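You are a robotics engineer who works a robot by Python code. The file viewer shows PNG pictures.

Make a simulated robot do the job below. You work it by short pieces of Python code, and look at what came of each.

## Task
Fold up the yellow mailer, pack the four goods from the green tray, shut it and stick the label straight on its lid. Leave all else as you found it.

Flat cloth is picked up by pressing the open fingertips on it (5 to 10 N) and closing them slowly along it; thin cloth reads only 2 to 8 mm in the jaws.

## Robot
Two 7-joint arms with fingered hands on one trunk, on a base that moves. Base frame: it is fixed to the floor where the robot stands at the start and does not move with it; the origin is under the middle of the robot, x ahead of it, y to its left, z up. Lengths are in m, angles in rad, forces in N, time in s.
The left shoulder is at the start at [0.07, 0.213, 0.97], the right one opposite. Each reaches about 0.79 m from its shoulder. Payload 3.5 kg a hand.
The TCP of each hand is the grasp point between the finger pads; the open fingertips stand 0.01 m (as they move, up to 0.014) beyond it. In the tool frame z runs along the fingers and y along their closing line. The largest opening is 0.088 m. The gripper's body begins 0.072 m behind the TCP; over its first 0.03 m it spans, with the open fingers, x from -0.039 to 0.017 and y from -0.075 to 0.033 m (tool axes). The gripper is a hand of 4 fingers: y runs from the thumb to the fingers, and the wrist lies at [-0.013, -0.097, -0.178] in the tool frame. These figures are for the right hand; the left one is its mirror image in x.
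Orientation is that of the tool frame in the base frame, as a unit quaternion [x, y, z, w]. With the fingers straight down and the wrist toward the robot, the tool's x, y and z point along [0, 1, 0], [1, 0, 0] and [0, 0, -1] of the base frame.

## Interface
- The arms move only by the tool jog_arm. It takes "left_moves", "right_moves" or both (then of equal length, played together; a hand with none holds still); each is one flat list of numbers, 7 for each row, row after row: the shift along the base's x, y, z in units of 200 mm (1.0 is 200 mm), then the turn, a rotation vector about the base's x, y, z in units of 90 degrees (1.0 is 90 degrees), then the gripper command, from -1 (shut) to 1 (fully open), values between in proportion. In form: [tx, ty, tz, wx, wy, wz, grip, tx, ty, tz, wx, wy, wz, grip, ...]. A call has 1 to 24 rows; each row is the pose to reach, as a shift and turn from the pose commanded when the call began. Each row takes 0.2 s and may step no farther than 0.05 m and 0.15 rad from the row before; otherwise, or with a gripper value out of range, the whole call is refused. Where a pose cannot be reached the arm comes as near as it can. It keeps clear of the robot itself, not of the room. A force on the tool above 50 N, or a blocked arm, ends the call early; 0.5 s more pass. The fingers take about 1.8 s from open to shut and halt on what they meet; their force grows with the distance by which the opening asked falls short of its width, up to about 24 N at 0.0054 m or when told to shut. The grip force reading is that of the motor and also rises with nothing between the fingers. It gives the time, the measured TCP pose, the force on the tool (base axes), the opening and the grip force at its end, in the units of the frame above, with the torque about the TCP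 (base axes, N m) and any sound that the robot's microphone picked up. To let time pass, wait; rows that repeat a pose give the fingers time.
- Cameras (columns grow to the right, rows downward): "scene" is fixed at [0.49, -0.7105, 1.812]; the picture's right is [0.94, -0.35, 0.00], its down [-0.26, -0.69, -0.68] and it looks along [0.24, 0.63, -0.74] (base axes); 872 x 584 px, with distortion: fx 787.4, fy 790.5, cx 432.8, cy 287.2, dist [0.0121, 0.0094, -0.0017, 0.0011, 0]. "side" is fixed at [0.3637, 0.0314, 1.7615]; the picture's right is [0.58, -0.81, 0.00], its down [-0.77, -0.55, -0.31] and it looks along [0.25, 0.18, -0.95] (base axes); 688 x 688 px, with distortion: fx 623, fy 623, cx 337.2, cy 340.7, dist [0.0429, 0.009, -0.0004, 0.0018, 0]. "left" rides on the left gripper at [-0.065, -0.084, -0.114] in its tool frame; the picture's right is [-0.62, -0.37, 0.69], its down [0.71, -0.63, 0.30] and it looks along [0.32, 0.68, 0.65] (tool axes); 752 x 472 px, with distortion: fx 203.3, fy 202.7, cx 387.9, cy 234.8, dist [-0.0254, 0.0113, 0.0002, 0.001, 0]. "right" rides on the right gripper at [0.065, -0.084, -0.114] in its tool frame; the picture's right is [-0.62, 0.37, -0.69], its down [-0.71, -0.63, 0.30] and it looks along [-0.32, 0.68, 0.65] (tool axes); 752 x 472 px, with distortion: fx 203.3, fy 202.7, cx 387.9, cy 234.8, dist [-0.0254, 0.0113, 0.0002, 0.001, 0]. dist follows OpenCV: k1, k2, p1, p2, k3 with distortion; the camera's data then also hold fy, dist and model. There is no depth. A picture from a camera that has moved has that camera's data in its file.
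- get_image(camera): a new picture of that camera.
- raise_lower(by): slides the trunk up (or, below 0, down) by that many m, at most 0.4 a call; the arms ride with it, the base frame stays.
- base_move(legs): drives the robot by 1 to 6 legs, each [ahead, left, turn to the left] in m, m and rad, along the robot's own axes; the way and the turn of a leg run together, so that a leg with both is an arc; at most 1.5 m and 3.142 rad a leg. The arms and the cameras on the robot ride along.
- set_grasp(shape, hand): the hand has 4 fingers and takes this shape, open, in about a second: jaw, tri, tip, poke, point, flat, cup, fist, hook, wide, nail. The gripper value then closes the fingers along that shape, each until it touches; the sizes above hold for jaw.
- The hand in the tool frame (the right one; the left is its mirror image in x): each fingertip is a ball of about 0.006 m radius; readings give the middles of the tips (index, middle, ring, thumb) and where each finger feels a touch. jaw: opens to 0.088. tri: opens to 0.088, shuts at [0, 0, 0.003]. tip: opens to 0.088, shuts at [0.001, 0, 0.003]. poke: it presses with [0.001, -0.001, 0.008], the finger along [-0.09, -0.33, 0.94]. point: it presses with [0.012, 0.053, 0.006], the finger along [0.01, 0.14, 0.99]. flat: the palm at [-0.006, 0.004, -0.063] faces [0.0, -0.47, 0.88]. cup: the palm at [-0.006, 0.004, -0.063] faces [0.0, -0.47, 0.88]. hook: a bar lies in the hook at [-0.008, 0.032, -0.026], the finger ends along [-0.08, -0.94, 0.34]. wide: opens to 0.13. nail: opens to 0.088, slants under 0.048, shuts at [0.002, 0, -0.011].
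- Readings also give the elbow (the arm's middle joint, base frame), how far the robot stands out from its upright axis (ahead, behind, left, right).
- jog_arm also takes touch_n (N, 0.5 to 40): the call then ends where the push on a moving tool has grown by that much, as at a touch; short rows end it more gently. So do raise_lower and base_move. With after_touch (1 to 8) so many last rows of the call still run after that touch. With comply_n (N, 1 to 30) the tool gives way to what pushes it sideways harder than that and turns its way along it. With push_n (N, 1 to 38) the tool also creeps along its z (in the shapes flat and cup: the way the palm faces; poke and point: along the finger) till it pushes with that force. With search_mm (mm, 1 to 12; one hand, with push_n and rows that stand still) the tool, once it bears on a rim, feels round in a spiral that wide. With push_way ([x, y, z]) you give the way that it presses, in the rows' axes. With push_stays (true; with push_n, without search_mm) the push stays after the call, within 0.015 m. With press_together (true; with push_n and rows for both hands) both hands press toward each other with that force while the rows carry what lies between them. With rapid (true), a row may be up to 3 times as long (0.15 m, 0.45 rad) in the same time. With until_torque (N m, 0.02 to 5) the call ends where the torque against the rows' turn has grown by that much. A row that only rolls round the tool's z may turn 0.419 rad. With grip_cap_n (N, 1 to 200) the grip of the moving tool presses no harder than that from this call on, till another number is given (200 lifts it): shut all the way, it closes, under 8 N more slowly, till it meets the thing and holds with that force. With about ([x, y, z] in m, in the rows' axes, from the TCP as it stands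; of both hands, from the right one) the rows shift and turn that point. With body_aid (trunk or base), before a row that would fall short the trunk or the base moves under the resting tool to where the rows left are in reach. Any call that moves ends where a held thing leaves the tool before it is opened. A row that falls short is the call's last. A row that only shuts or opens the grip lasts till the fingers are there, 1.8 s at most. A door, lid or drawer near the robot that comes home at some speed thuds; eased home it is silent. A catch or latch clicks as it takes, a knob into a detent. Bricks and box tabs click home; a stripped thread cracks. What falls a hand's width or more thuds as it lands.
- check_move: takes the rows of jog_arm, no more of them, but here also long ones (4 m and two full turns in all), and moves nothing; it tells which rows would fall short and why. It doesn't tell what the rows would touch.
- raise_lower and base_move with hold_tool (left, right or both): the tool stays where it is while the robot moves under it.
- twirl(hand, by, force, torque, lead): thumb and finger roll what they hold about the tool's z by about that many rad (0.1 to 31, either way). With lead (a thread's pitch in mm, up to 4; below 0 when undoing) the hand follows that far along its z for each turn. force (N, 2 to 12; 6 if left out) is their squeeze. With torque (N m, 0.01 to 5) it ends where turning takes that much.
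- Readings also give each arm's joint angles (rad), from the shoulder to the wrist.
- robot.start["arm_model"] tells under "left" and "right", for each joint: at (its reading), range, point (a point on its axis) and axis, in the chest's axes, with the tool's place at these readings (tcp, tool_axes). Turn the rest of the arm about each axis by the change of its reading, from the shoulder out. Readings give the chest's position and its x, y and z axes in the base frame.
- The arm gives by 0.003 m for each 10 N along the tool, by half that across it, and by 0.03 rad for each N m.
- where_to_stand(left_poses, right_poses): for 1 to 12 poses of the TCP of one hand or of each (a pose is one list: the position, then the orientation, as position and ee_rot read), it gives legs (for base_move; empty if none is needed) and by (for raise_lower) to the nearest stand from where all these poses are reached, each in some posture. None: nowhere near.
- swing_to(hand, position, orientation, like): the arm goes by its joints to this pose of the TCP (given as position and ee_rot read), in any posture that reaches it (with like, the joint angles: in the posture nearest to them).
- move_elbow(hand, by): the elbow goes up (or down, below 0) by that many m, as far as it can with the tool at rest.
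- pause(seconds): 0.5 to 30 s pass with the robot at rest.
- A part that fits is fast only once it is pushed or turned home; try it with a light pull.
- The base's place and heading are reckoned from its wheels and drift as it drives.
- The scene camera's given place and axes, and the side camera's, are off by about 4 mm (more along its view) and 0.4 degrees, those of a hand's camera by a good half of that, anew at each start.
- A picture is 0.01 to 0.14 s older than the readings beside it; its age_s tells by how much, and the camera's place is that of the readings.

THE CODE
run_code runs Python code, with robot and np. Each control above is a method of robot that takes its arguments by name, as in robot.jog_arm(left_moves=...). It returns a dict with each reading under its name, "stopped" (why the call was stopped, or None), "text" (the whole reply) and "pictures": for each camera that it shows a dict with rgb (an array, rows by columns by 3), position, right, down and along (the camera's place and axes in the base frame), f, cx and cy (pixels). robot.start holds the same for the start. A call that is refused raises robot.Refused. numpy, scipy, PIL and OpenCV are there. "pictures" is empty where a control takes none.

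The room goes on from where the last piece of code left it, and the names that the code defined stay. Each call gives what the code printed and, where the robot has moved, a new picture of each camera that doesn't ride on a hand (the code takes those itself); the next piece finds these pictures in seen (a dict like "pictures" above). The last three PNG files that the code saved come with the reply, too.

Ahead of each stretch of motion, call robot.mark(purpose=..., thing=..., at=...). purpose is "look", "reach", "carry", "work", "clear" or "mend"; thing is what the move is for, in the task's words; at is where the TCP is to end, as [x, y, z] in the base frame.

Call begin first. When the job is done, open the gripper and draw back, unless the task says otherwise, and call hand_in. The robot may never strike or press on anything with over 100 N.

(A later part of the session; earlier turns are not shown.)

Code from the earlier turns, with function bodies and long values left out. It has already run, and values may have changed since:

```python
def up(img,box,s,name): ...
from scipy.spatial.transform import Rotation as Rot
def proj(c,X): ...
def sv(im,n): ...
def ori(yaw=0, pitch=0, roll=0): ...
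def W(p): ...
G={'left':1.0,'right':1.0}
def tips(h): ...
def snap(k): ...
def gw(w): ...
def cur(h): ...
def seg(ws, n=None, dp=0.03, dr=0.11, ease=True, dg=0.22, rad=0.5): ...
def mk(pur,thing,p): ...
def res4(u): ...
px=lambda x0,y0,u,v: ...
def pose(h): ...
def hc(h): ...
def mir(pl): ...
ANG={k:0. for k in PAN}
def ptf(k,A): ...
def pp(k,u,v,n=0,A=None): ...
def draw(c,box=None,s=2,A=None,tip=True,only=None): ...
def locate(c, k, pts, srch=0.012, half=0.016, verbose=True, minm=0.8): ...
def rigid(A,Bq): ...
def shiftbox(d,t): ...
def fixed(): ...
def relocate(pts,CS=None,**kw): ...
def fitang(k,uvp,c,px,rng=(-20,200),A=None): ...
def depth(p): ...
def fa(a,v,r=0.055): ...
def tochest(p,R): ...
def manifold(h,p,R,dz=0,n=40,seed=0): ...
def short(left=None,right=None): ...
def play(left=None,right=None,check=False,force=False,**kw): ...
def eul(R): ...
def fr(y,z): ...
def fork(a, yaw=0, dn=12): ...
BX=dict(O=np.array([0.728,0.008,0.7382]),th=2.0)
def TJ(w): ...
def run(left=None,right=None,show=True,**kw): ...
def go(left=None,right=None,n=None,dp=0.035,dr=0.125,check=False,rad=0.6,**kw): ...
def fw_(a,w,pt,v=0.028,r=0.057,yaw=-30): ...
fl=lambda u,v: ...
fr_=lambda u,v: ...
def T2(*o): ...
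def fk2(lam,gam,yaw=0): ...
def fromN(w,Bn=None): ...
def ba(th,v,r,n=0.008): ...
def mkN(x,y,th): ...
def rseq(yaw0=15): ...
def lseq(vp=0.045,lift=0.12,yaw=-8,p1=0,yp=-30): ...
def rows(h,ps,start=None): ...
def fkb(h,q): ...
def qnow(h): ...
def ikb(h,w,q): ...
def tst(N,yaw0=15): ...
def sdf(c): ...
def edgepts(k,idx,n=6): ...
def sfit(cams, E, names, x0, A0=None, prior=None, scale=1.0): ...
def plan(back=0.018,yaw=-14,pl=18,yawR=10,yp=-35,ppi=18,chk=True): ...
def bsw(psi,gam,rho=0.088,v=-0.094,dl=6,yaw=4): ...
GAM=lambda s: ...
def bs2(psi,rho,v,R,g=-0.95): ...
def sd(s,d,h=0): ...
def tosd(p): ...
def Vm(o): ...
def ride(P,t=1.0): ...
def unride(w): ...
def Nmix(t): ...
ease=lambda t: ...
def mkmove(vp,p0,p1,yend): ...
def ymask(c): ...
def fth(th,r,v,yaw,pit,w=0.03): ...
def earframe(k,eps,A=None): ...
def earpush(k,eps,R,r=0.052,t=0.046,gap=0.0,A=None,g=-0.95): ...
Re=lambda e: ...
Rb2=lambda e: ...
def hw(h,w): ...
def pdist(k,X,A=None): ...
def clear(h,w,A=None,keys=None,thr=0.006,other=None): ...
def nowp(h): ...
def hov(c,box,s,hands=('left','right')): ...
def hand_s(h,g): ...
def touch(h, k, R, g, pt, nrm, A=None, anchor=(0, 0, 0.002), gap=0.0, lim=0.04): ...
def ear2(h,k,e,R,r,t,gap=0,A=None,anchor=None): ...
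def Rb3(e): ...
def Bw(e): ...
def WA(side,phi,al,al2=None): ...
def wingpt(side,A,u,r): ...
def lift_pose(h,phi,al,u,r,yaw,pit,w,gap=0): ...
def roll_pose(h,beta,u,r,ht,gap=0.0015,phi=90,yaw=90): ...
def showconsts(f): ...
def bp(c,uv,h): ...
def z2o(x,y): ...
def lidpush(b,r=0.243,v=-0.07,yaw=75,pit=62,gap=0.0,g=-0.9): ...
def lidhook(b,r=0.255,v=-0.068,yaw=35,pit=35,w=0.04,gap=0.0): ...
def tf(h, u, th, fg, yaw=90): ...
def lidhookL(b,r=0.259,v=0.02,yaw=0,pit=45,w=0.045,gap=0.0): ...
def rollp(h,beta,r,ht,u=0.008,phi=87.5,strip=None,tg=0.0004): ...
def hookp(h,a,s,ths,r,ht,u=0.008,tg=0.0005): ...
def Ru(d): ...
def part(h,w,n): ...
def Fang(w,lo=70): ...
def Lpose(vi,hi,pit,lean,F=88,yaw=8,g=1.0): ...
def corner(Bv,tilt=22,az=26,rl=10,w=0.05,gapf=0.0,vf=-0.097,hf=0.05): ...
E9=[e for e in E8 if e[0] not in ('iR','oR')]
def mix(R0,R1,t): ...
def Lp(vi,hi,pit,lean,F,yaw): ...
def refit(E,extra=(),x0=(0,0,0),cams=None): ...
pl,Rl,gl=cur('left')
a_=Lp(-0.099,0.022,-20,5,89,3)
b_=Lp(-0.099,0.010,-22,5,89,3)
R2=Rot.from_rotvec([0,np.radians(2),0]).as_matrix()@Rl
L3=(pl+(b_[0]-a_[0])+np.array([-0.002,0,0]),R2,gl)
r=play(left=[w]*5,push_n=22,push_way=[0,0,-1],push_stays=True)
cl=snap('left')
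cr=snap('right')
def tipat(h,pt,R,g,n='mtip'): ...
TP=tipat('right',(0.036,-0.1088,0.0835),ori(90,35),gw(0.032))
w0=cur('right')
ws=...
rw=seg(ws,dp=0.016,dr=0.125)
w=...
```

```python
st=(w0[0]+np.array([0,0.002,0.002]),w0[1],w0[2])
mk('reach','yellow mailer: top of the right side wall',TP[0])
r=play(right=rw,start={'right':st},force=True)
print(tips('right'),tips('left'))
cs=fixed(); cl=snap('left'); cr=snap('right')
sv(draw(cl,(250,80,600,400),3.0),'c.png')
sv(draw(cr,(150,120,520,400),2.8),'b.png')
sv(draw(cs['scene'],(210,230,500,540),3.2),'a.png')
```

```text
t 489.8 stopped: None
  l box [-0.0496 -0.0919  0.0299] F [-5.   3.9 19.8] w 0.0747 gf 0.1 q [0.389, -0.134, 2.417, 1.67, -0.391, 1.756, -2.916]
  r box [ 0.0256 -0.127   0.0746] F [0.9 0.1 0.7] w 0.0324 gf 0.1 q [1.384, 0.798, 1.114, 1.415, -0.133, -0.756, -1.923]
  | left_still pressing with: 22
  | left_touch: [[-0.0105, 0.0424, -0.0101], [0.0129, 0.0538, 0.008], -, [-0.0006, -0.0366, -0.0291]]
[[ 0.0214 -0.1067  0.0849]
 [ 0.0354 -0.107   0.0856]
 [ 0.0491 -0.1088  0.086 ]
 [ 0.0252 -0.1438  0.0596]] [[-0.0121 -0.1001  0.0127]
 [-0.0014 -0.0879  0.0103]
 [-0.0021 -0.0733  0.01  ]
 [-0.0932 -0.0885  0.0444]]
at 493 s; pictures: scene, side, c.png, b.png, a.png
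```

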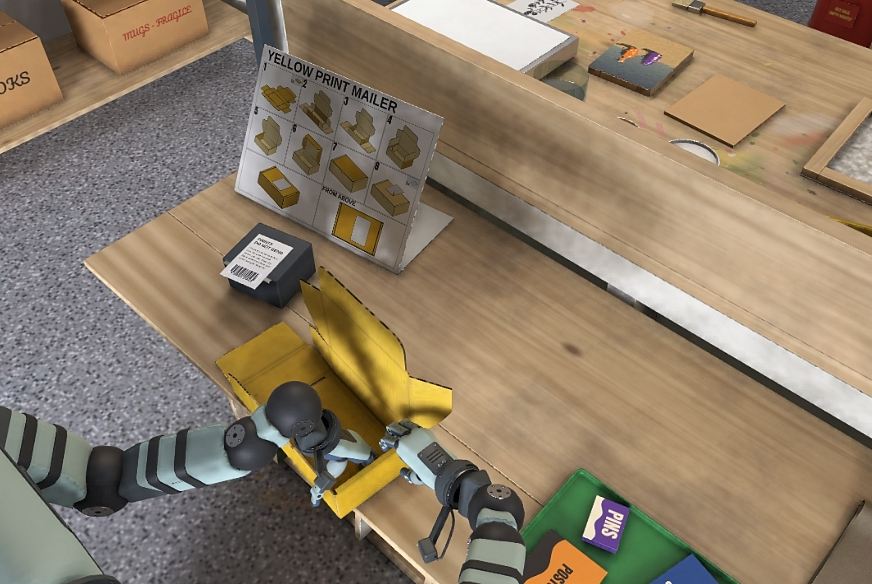

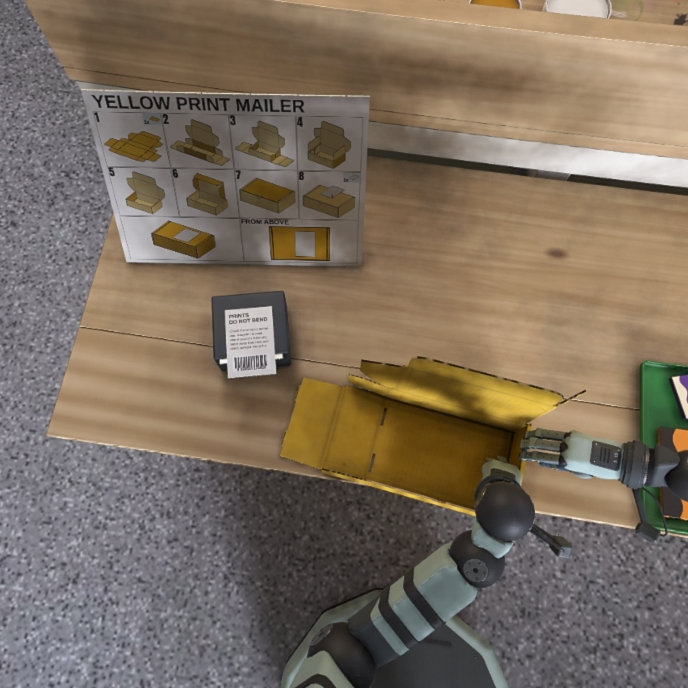

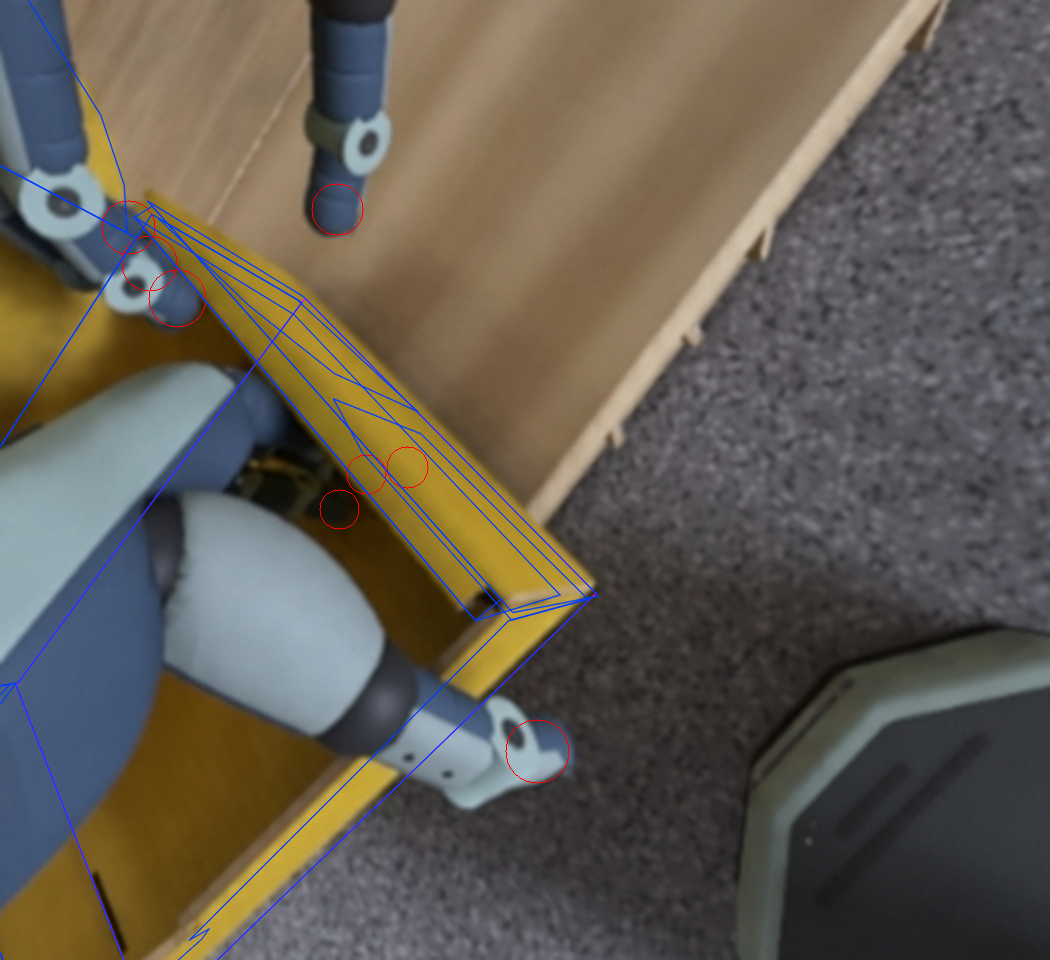

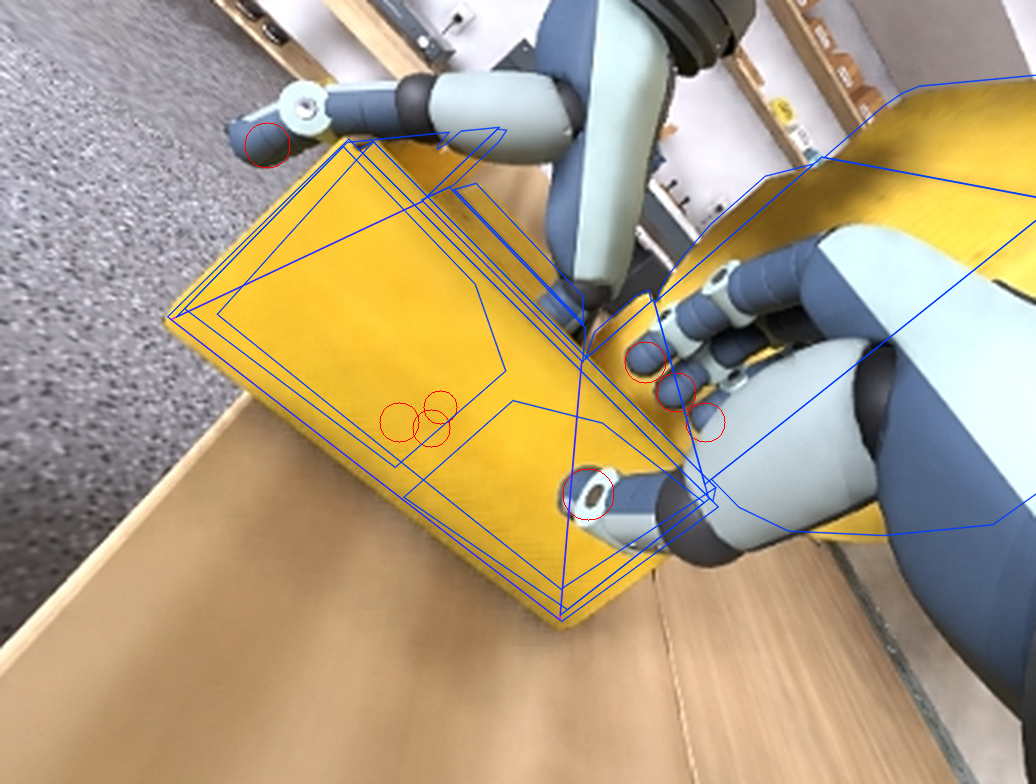

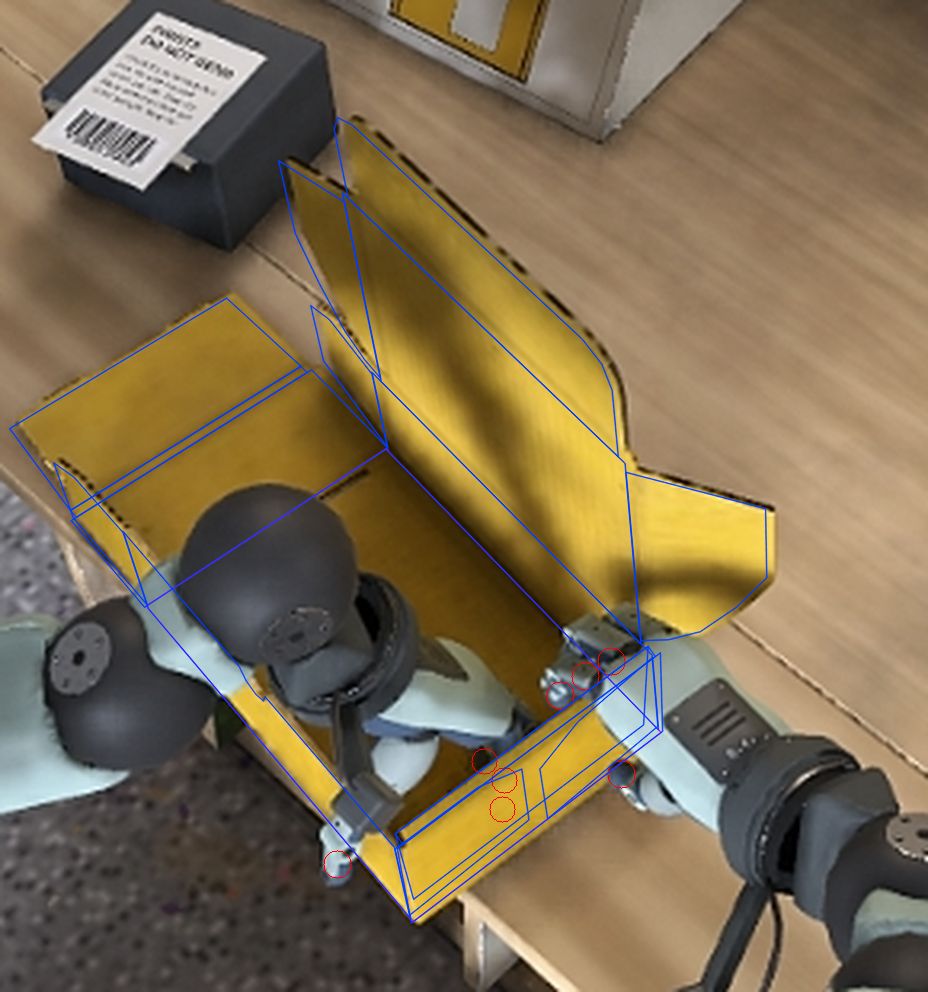

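```python
w=cur('right'); w1=(w[0]+np.array([0,-0.003,-0.004]),w[1],w[2])
mk('work','yellow mailer: press the right tabs into their slots',w1[0]+np.array([0,0,-0.006]))
r=play(right=[w1]*7,push_n=25,push_way=[0,0,-1])
print([l for l in r['text'].split('\n') if 'sound' in l.lower() or 'click' in l.lower() or 'heard' in l.lower()])
print(tips('right'),tips('left'))
cs=fixed(); cl=snap('left'); cr=snap('right')
up(cl['rgb'],(250,80,500,330),4.0,'c.png')
up(cr['rgb'],(230,130,430,330),5,'b.png')
```

```text
t 496.4 stopped: None
  l box [-0.0492 -0.0941  0.0298] F [ 0.6 -1.2 20.7] w 0.0754 gf 0.0 q [0.386, -0.14, 2.419, 1.669, -0.387, 1.744, -2.925]
  r box [ 0.0272 -0.127   0.0467] F [-0.4  7.7  5.7] w 0.0318 gf 0.0 q [1.309, 0.754, 1.112, 1.325, -0.19, -0.794, -1.941]
  | left_mean force: [0.86, 2.23, 20.77]
  | left_still pressing with: 22
  | left_touch: [[-0.0132, 0.0428, -0.0099], [0.0116, 0.0516, 0.01], -, [-0.001, -0.0367, -0.0288]]
  | right_mean force: [-1.89, 3.15, 9.71]
  | right_touch: [[0.0061, 0.0248, -0.0103], [-0.0089, 0.0173, 0.0009], [-0.023, 0.0167, -0.0019], -]
[]
[[ 0.0227 -0.1069  0.0572]
 [ 0.0361 -0.1098  0.0564]
 [ 0.0506 -0.1093  0.0587]
 [ 0.0269 -0.1437  0.0316]] [[-0.0091 -0.1039  0.0129]
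 [-0.0032 -0.0913  0.0093]
 [-0.0013 -0.0761  0.0102]
 [-0.0938 -0.0897  0.0438]]
at 500 s; pictures: scene, side, c.png, b.png
```

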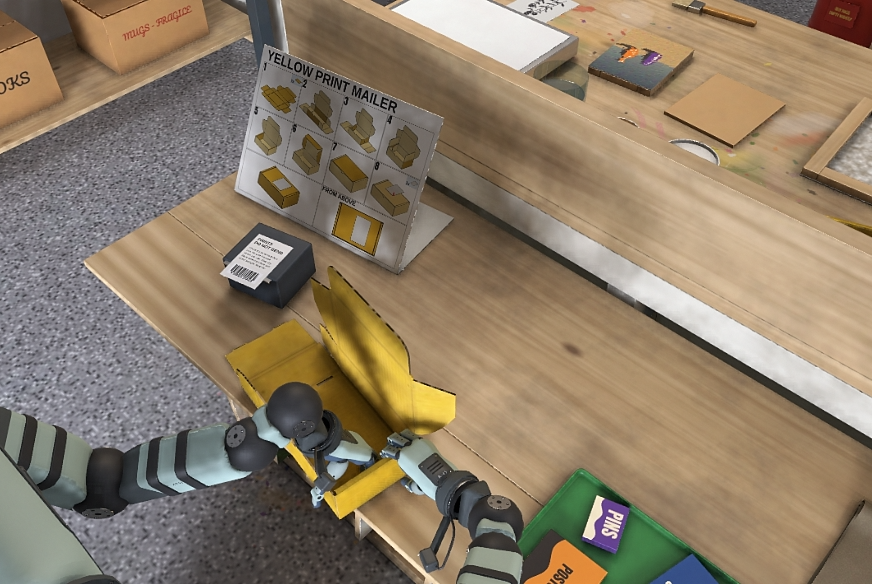

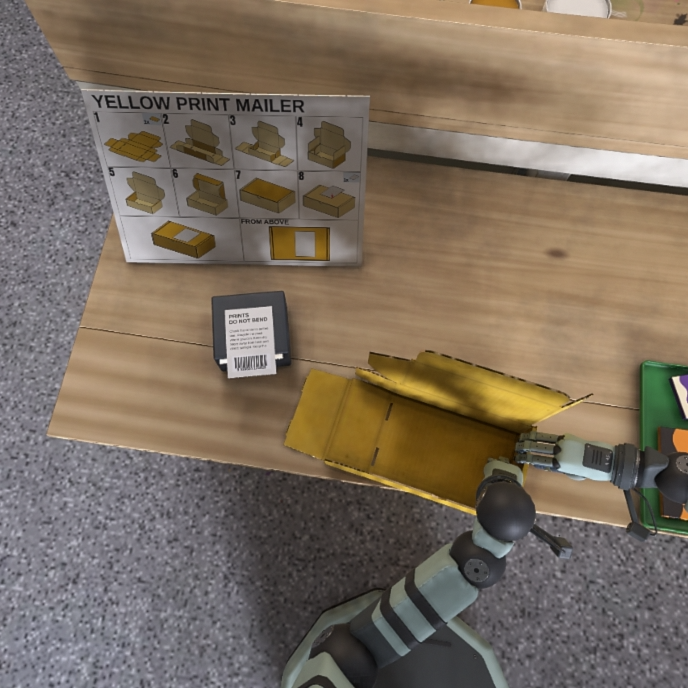

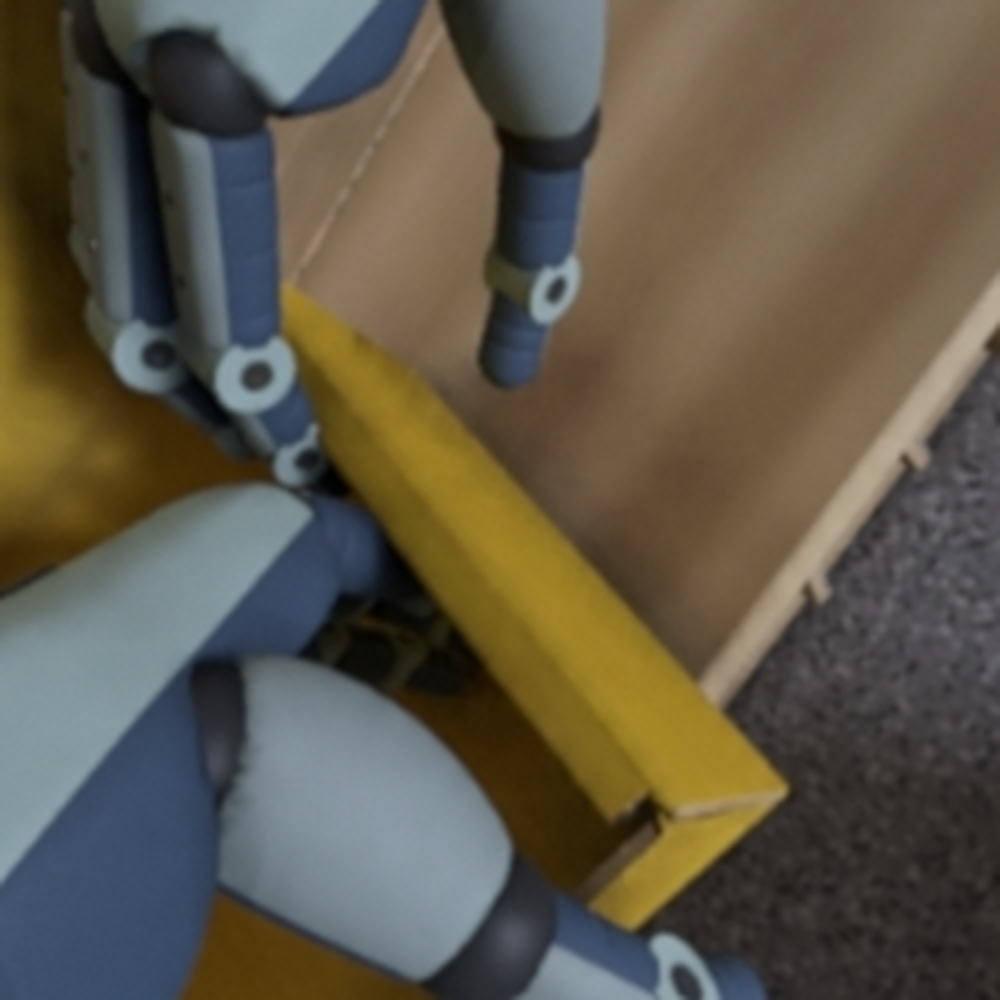

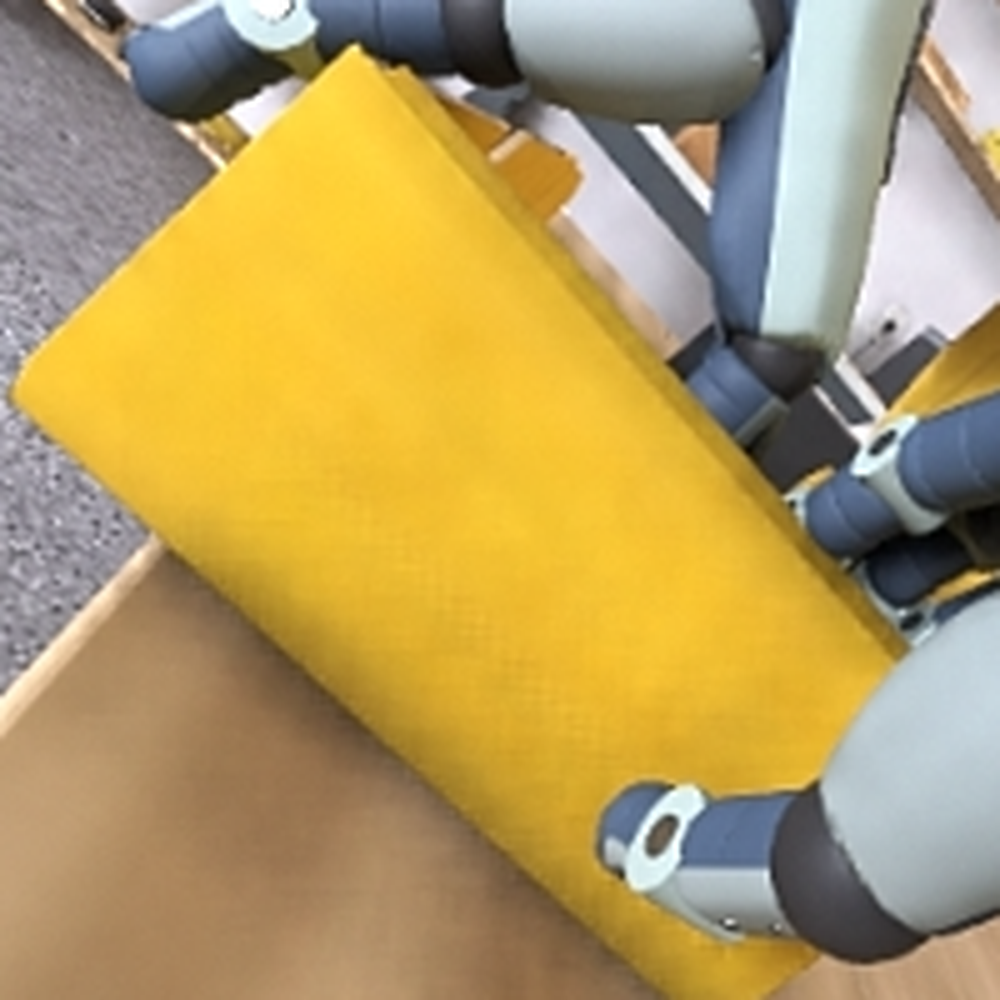

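```python
refit(E9,('B',),(6,-6,-3))
print(tips('right')); print(tips('left'))
sv(draw(cl,(250,80,600,400),3.0),'c.png'); sv(draw(cr,(150,100,520,400),2.8),'b.png')
for pit in (-8,0,8,16,24):
  for hh in np.arange(0.05,0.008,-0.001):
    R=ori(90,pit); g=gw(0.008/np.cos(np.radians(pit))); X,r_,N=hw('right',(np.zeros(3),R,g)); N=list(N)
    mid=(X[N.index('ttip')]+X[N.index('mtip')])/2
    p=np.array([0.03,-0.109,hh])-mid*np.array([0,1,0]); Y=X+p
    # distance to the ridge box
    dv=np.clip(Y[:,1],-0.1125,-0.1055)-Y[:,1]; dh=np.minimum(Y[:,2],0.073)-Y[:,2]
    d=np.hypot(dv,dh)-r_; d[Y[:,2]<0.06]=1
    if d.min()<0:
        i=d.argmin(); print(pit,round(hh,3),N[i],np.round(Y[i],4),r_[i],'normal deg',round(np.degrees(np.arctan2(dv[i],-dh[i]))),'tips h',np.round([Y[N.index('ttip')][2],Y[N.index('mtip')][2]],3)); break
  else: print(pit,'none')
X,r_,N=hw('right',(np.zeros(3),np.eye(3),gw(0.008)))
for n,x_,rr_ in zip(N,X,r_): print(n,np.round(x_,4),rr_)
```

```text
{'x': 8.4, 'y': -6.2, 'yaw': -3.4, 'B': 91.5} inl 0.76
box now {'O': array([ 0.5882, -0.0375,  0.7382]), 'th': np.float64(17.493118743465452)}
[[ 0.0202 -0.0996  0.0572]
 [ 0.0337 -0.1018  0.0564]
 [ 0.0482 -0.1004  0.0587]
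 [ 0.0265 -0.1361  0.0316]]
[[-0.0118 -0.0985  0.0129]
 [-0.0066 -0.0856  0.0093]
 [-0.0056 -0.0703  0.0102]
 [-0.0972 -0.0893  0.0438]]
-8 0.025 tmet [ 0.03   -0.124   0.0781] 0.013 normal deg 66 tips h [0.024 0.021]
0 0.012 palm [ 0.028  -0.0948  0.084 ] 0.016 normal deg -44 tips h [0.01  0.009]
8 0.015 palm [ 0.028  -0.1053  0.0882] 0.016 normal deg -1 tips h [0.012 0.013]
16 0.024 ipr2 [ 0.0267 -0.0994  0.0778] 0.008 normal deg -52 tips h [0.019 0.024]
24 0.036 ipr1 [ 0.0263 -0.102   0.0798] 0.008 normal deg -27 tips h [0.03  0.037]
itip [0.005 0.01  0.003] 0.0063
idip [ 0.005   0.017  -0.0057] 0.007
imid [ 0.0045  0.0212 -0.0151] 0.007
ipip [ 0.004   0.0254 -0.0244] 0.008
ipr1 [ 0.0037  0.0249 -0.0368] 0.008
ipr2 [ 0.0033  0.0244 -0.0489] 0.008
imcp [ 0.003  0.024 -0.061] 0.009
mtip [-0.009  0.01   0.003] 0.0063
mdip [-0.009   0.022  -0.0057] 0.007
mmid [-0.0097  0.0287 -0.0151] 0.007
mpip [-0.0105  0.0354 -0.0244] 0.008
mpr1 [-0.011   0.0326 -0.0368] 0.008
mpr2 [-0.0115  0.03   -0.0489] 0.008
mmcp [-0.012   0.0273 -0.061 ] 0.009
rtip [-0.023  0.01   0.   ] 0.0063
rdip [-0.023   0.019  -0.0072] 0.007
rmid [-0.024   0.0242 -0.0158] 0.007
rpip [-0.025   0.0294 -0.0244] 0.008
rpr1 [-0.0257  0.028  -0.0368] 0.008
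rpr2 [-0.0263  0.0267 -0.0489] 0.008
rmcp [-0.027   0.0253 -0.061 ] 0.009
ttip [ 0.     -0.0105  0.002 ] 0.007
tip [ 0.     -0.0168 -0.009 ] 0.008
tpr [ 0.     -0.0226 -0.0217] 0.008
tmcp [ 0.     -0.0284 -0.0343] 0.0095
tmet [ 0.     -0.0228 -0.0504] 0.013
tbase [ 0.    -0.016 -0.07 ] 0.012
palm [ 0.002  0.014 -0.072] 0.016
palm [ 0.002 -0.004 -0.087] 0.016
palm [ 0.002 -0.024 -0.1  ] 0.016
palm [-0.022  0.014 -0.072] 0.016
palm [-0.022 -0.004 -0.087] 0.016
palm [-0.022 -0.024 -0.1  ] 0.016
cuff [-0.01  -0.052 -0.124] 0.034
cuff2 [-0.012 -0.07  -0.148] 0.03
wrist [-0.013 -0.097 -0.178] 0.038
cam [ 0.072 -0.092 -0.122] 0.017
brk [ 0.04  -0.075 -0.122] 0.008
at 500 s; pictures: c.png, b.png
```

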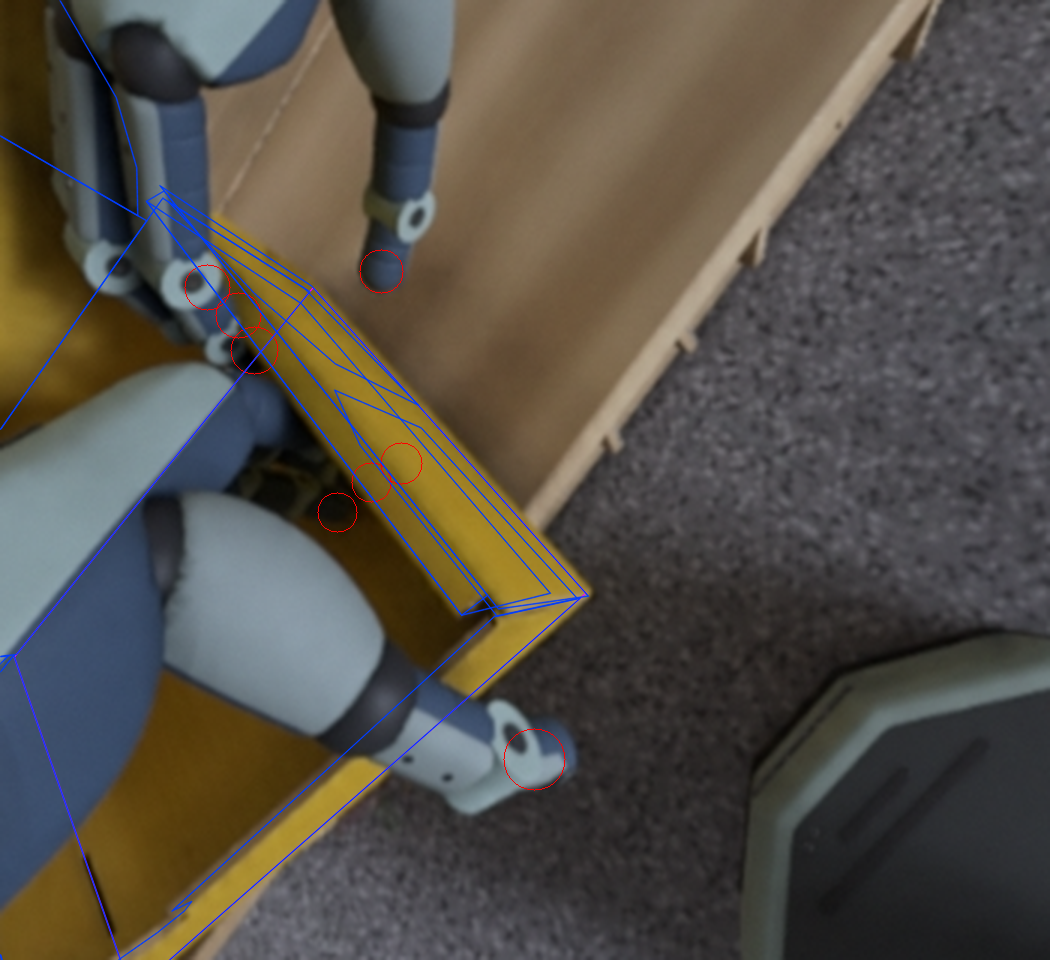

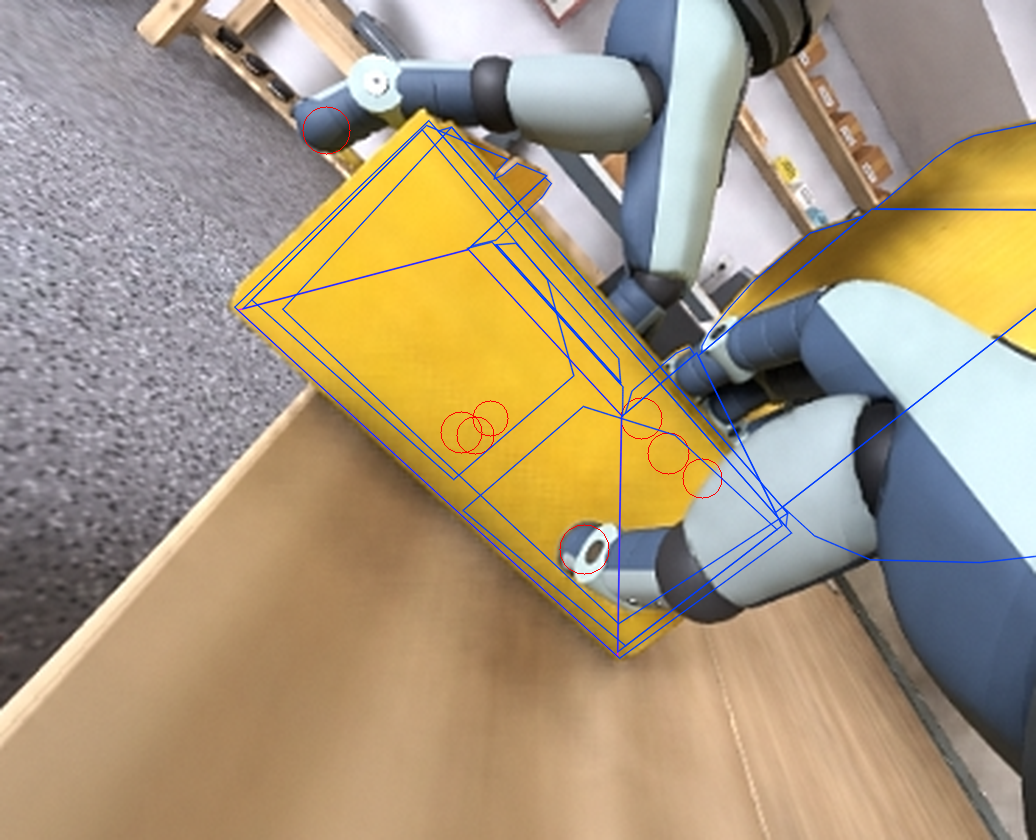

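```python
w0=cur('right'); st=(w0[0]+np.array([0,-0.002,-0.003]),w0[1],w0[2])
Pa=tf('right',0.039,(-0.127,0.030),(-0.0992,0.042)); Pb_=tf('right',0.04,(-0.1205,0.024),(-0.0992,0.028))
print(np.round(Pb_[0],4),eul(Pb_[1]),Pb_[2],clear('right',Pb_,ANG,thr=0.006,other=nowp('left')))
rw=seg([st,Pa,Pb_],n=7)+[(Pb_[0],Pb_[1],-1.0)]*2
mk('work','yellow mailer: pinch the right inner wall against the ears',Pb_[0])
r=play(right=rw,start={'right':st},force=True,grip_cap_n=10)
print(tips('right'))
def Ltop(pit,yaw,w,h=0.083,u=-0.018,v=-0.1085):
    R=ori(yaw,pit); g=gw(w); z=(np.zeros(3),R,g)
    mid=(part('left',z,'itip')+part('left',z,'mtip'))/2
    return (np.array([u,v,h])-mid,R,g)
for pit,yaw,w in [(-15,0,0.06),(-8,0,0.05),(-15,0,0.03),(0,0,0.04)]:
    t=Ltop(pit,yaw,w); s=ikb('left',t,qnow('left')); print(pit,yaw,w,np.round(t[0],3),np.round(part('left',t,'ttip'),3),np.round(s[0],2),np.round(s[1:],3),clear('left',t,ANG,thr=0.01,other=nowp('right')))
print(tosd(W(np.array([-0.018,-0.1085,0]))),tosd(BX['O']))
```

```text
[ 0.031  -0.1102  0.0285] [90.  13.3  0. ] -0.7920625134068792 ['lid:rmcp 4', 'eBR:ttip 1', 'oR:ttip 1', 'tR:ipr1 4', 'iR:rtip -1', 'dR:rmcp 4', 'hand:idip-mpip 14']
t 503.8 stopped: None
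  l box [-0.0528 -0.0918  0.0289] F [-1.1 -0.2 22.7] w 0.0734 gf 0.1 q [0.386, -0.14, 2.417, 1.669, -0.387, 1.744, -2.925]
  r box [ 0.0317 -0.1122  0.0286] F [0.3 0.4 0.5] w 0.0099 gf 10.4 q [1.571, 0.641, 0.935, 1.473, 0.122, -0.443, -1.899]
  | left_mean force: [0.35, -1.64, 22.65]
  | left_still pressing with: 22
  | left_touch: [[-0.0123, 0.0429, -0.0093], [0.0131, 0.052, 0.0089], -, [-0.0018, -0.0379, -0.0286]]
  | right_mean force: [0.45, 1.53, 0.21]
  | right_touch: [[0.0053, 0.0062, 0.0019], [-0.0092, 0.0061, 0.0006], [-0.0231, 0.0071, 0.0003], [-0.0001, -0.0034, 0.0031]]
[[ 0.0265 -0.1018  0.0278]
 [ 0.0406 -0.1001  0.0299]
 [ 0.0545 -0.1019  0.0302]
 [ 0.0311 -0.1191  0.0242]]
-15 0 0.06 [-0.052 -0.11   0.095] [-0.088 -0.11   0.103] [ 0.55 -0.15  2.32  1.73 -0.19  1.91 -2.65] [0. 0.] ['oR:itip 6', 'tR:mtip 4', 'iR:mtip 4', 'hand:mpip-palm 12']
-8 0 0.05 [-0.048 -0.11   0.09 ] [-0.08  -0.11   0.093] [ 0.54 -0.07  2.24  1.8  -0.15  1.82 -2.53] [0. 0.] ['oR:itip 6', 'tR:mtip 4', 'iR:mtip 4', 'hand:mpip-palm 12']
-15 0 0.03 [-0.038 -0.11   0.091] [-0.059 -0.11   0.095] [ 0.55 -0.18  2.36  1.67 -0.14  1.87 -2.64] [0. 0.] ['oR:itip 6', 'tR:mtip 4', 'iR:mtip 4', 'hand:mpip-palm 3']
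0 0 0.04 [-0.044 -0.11   0.086] [-0.07  -0.11   0.084] [ 0.57  0.03  2.13  1.86 -0.1   1.71 -2.36] [0. 0.] ['F:ttip 8', 'eFR:ttip 9', 'oR:ttip 6', 'tR:ttip 4', 'iR:ttip 4', 'hand:mpip-palm 13']
[-0.403   0.0319  0.    ] [-0.2988  0.0673  0.    ]
at 505 s; pictures: scene, side
```

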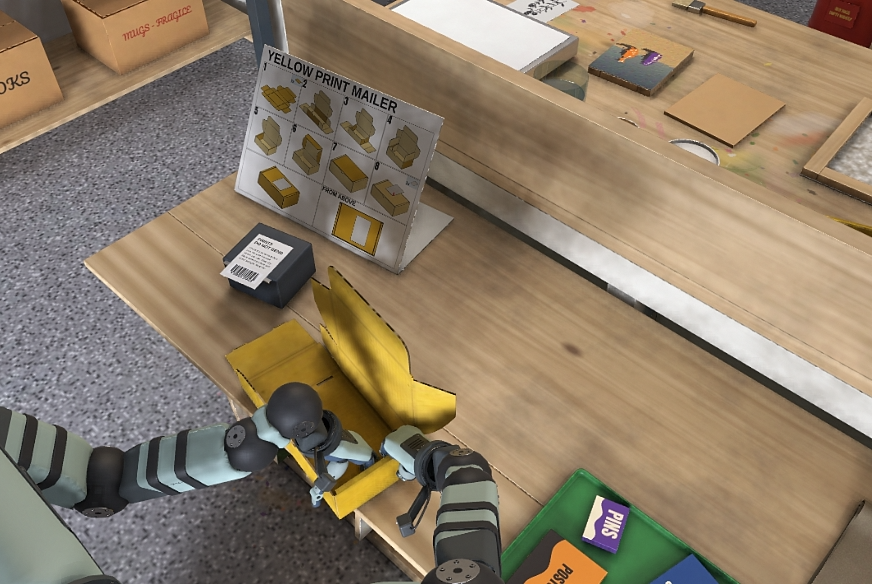

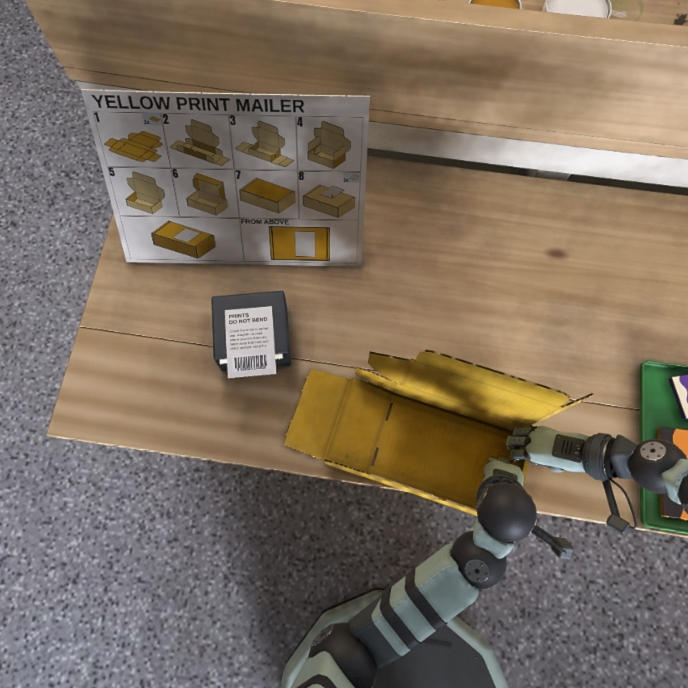

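```python
import inspect
print(cur('left')[0], cur('right')[0], G, BX, ANG)
```

```text
[-0.0528 -0.0918  0.0289] [ 0.0317 -0.1122  0.0286] {'left': 1.0, 'right': -1.0} {'O': array([ 0.5882, -0.0375,  0.7382]), 'th': np.float64(17.493118743465452)} {'base': 0.0, 'F': 89, 'B': 91.45286070287321, 'lid': 0, 'tuck': 0, 'eFL': 0.0, 'eBL': np.float64(-6.6210583311627484), 'oL': 0.0, 'tL': 0.0, 'iL': 0.0, 'dL': 0.0, 'eFR': 91, 'eBR': 88, 'oR': 90, 'tR': 65, 'iR': 114, 'dR': -43.32037159093619}
at 505 s; pictures: none, as the robot has not moved
```

```python
cs=fixed()
cl=snap('left'); cr=snap('right')
sv(cs['scene']['rgb'],'a.png')
c=cs['side']; uv=proj(c,W(np.array([0,-0.05,0.03])))[0]; print(uv)
x,y=int(uv[0]),int(uv[1])
up(c['rgb'],(x-150,y-150,x+150,y+150),3.2,'b.png')
sv(np.vstack([cl['rgb'],cr['rgb']]),'c.png')
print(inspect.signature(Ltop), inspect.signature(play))
for args in [(-8,0,0.05),(-15,0,0.06)]:
    w=Ltop(*args); print(w[0],eul(w[1]),w[2],[ (n,part('left',w,n).round(4)) for n in('itip','mtip','rtip','ttip')], clear('left',w,other=nowp('right')))
print(tips('left'),tips('right'))
```

```text
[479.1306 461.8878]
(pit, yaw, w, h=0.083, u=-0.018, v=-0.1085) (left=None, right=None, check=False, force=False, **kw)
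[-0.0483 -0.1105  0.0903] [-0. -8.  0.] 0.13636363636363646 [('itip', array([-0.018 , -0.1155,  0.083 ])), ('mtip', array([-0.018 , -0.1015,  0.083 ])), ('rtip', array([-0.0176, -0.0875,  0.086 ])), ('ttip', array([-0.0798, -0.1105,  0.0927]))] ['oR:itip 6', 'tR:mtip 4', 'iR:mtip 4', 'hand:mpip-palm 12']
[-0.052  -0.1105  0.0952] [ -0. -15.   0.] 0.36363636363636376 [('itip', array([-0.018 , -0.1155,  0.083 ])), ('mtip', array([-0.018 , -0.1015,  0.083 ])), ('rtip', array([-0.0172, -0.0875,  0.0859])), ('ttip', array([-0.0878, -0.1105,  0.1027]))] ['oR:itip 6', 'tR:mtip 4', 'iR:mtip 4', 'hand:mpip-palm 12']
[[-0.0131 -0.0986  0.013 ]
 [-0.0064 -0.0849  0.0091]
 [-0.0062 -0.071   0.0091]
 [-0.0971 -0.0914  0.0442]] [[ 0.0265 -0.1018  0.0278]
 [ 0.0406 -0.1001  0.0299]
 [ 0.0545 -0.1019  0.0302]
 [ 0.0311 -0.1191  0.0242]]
at 509 s; pictures: a.png, b.png, c.png
```

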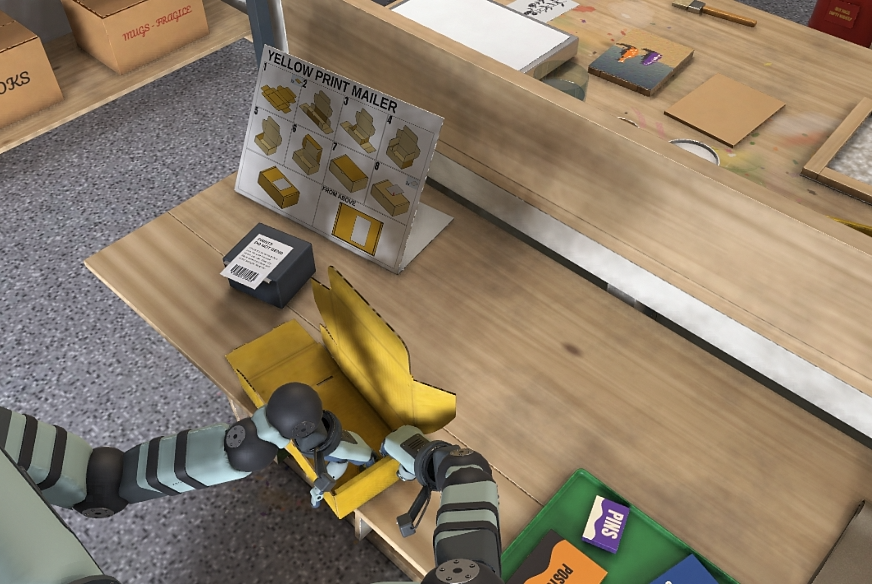

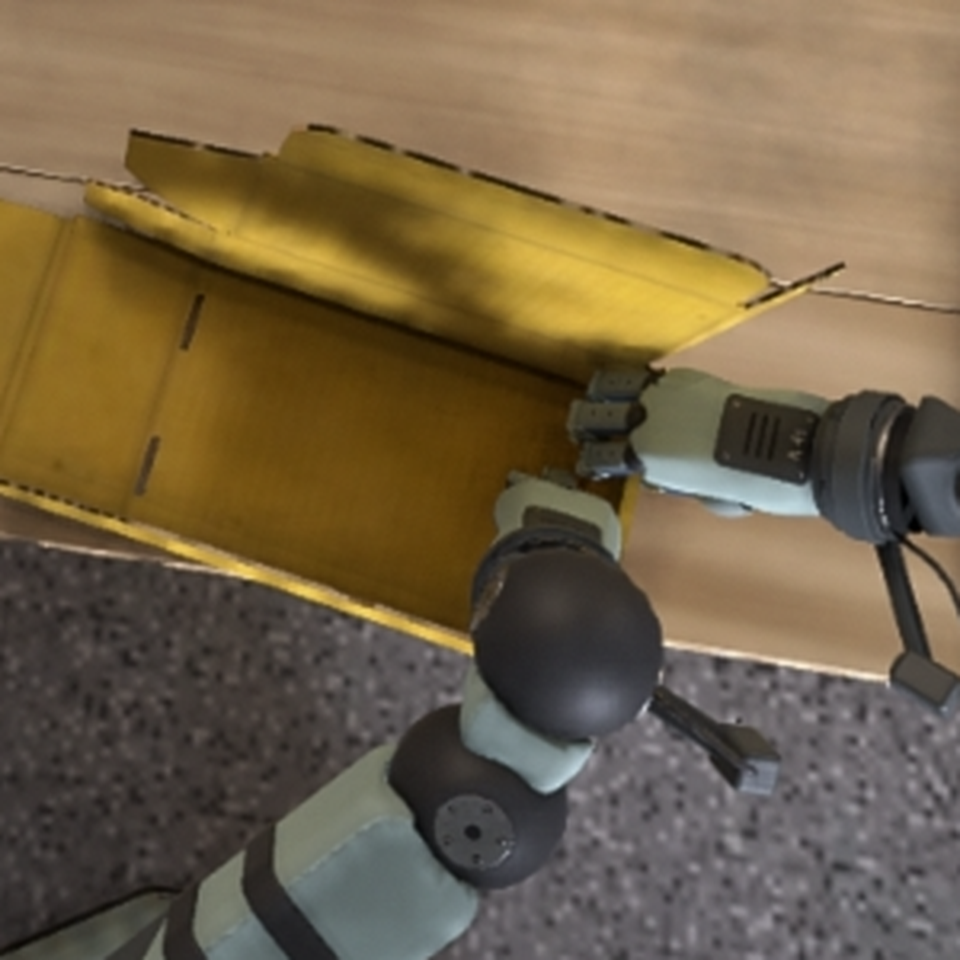

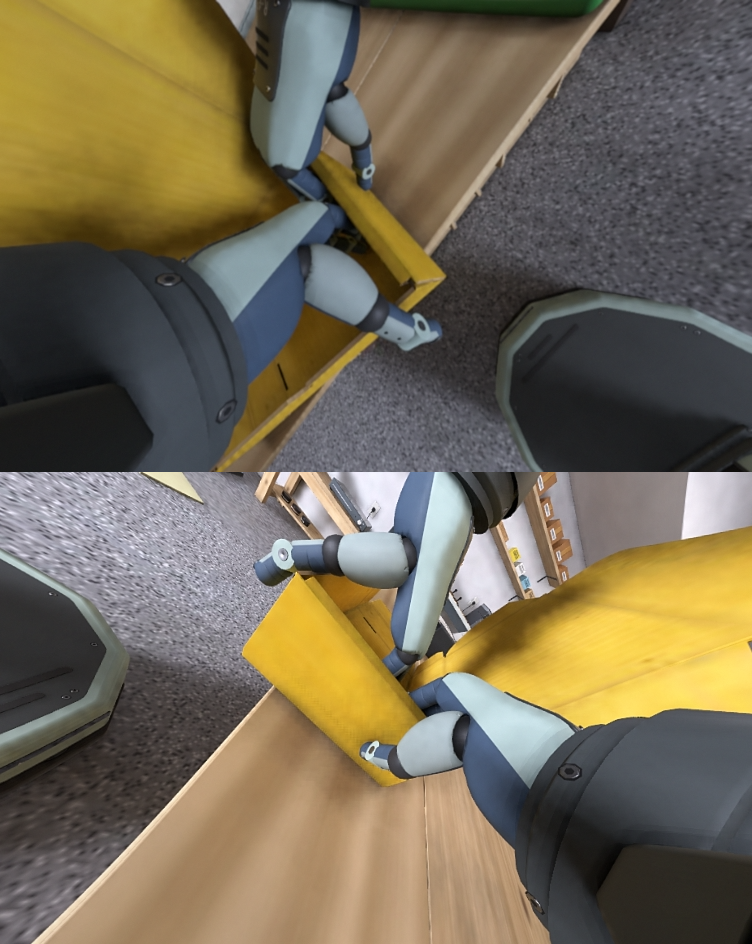

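```python
c0=cur('left'); cmd=(c0[0]+[0,0,-0.012],c0[1],1.0)
T=Ltop(-10,0,0.052,h=0.087)
w1=(c0[0]+[-0.002,0.004,0.006],c0[1],1.0)
w2=(c0[0]+[-0.002,0.008,0.045],c0[1],1.0)
w3=(np.array([T[0][0],-0.090,0.108]),mix(c0[1],T[1],0.7),0.6)
w4=(T[0]+[0,0,0.012],T[1],T[2])
L=seg([cmd,w1,w2,w3,w4,T],n=14)
for w in L: print(w[0].round(3),clear('left',w,thr=0.003,other=nowp('right')))
```

```text
[-0.054 -0.09   0.024] ['base:mtip -4', 'F:tmcp -2', 'iR:itip 1', 'bench:mtip -2']
[-0.054 -0.088  0.034] []
[-0.055 -0.087  0.046] []
[-0.055 -0.085  0.059] []
[-0.054 -0.085  0.072] []
[-0.053 -0.086  0.084] []
[-0.051 -0.088  0.094] []
[-0.05  -0.09   0.103] []
[-0.049 -0.094  0.107] []
[-0.049 -0.099  0.108] []
[-0.049 -0.104  0.108] []
[-0.049 -0.108  0.105] []
[-0.049 -0.11   0.102] []
[-0.049 -0.11   0.096] []
at 509 s; pictures: none, as the robot has not moved
```

```python
mk('reach','top of the right side wall',T[0])
r=play(left=L,start={'left':cmd},force=True)
print(tips('left'))
cl=snap('left'); cr=snap('right')
sv(np.vstack([cl['rgb'],cr['rgb']]),'c.png')
sv(draw(cl,(280,100,520,340),4,only=['oR','tR','iR','F']),'a.png')
sv(draw(cr,(230,40,470,280),4,only=['oR','tR','iR','F']),'b.png')
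```

```text
t 513.0 stopped: None
  l box [-0.0519 -0.1076  0.0965] F [0.1 0.4 0.2] w 0.0542 gf 0.0 q [0.609, -0.077, 2.175, 1.775, -0.422, 1.923, -2.721]
  r box [ 0.0313 -0.1122  0.0289] F [ 0.4 -0.3  1.6] w 0.0076 gf 9.8 q [1.573, 0.642, 0.935, 1.478, 0.124, -0.443, -1.897]
  | right_touch: [[0.0041, 0.0063, 0.0013], [-0.0091, 0.0057, 0.0022], [-0.0221, 0.0072, -0.0013], [-0.0005, -0.0025, 0.0031]]
[[-0.0204 -0.1125  0.0855]
 [-0.0226 -0.0983  0.0867]
 [-0.0197 -0.0847  0.089 ]
 [-0.084  -0.1085  0.1   ]]
at 513 s; pictures: scene, side, c.png, a.png, b.png
```

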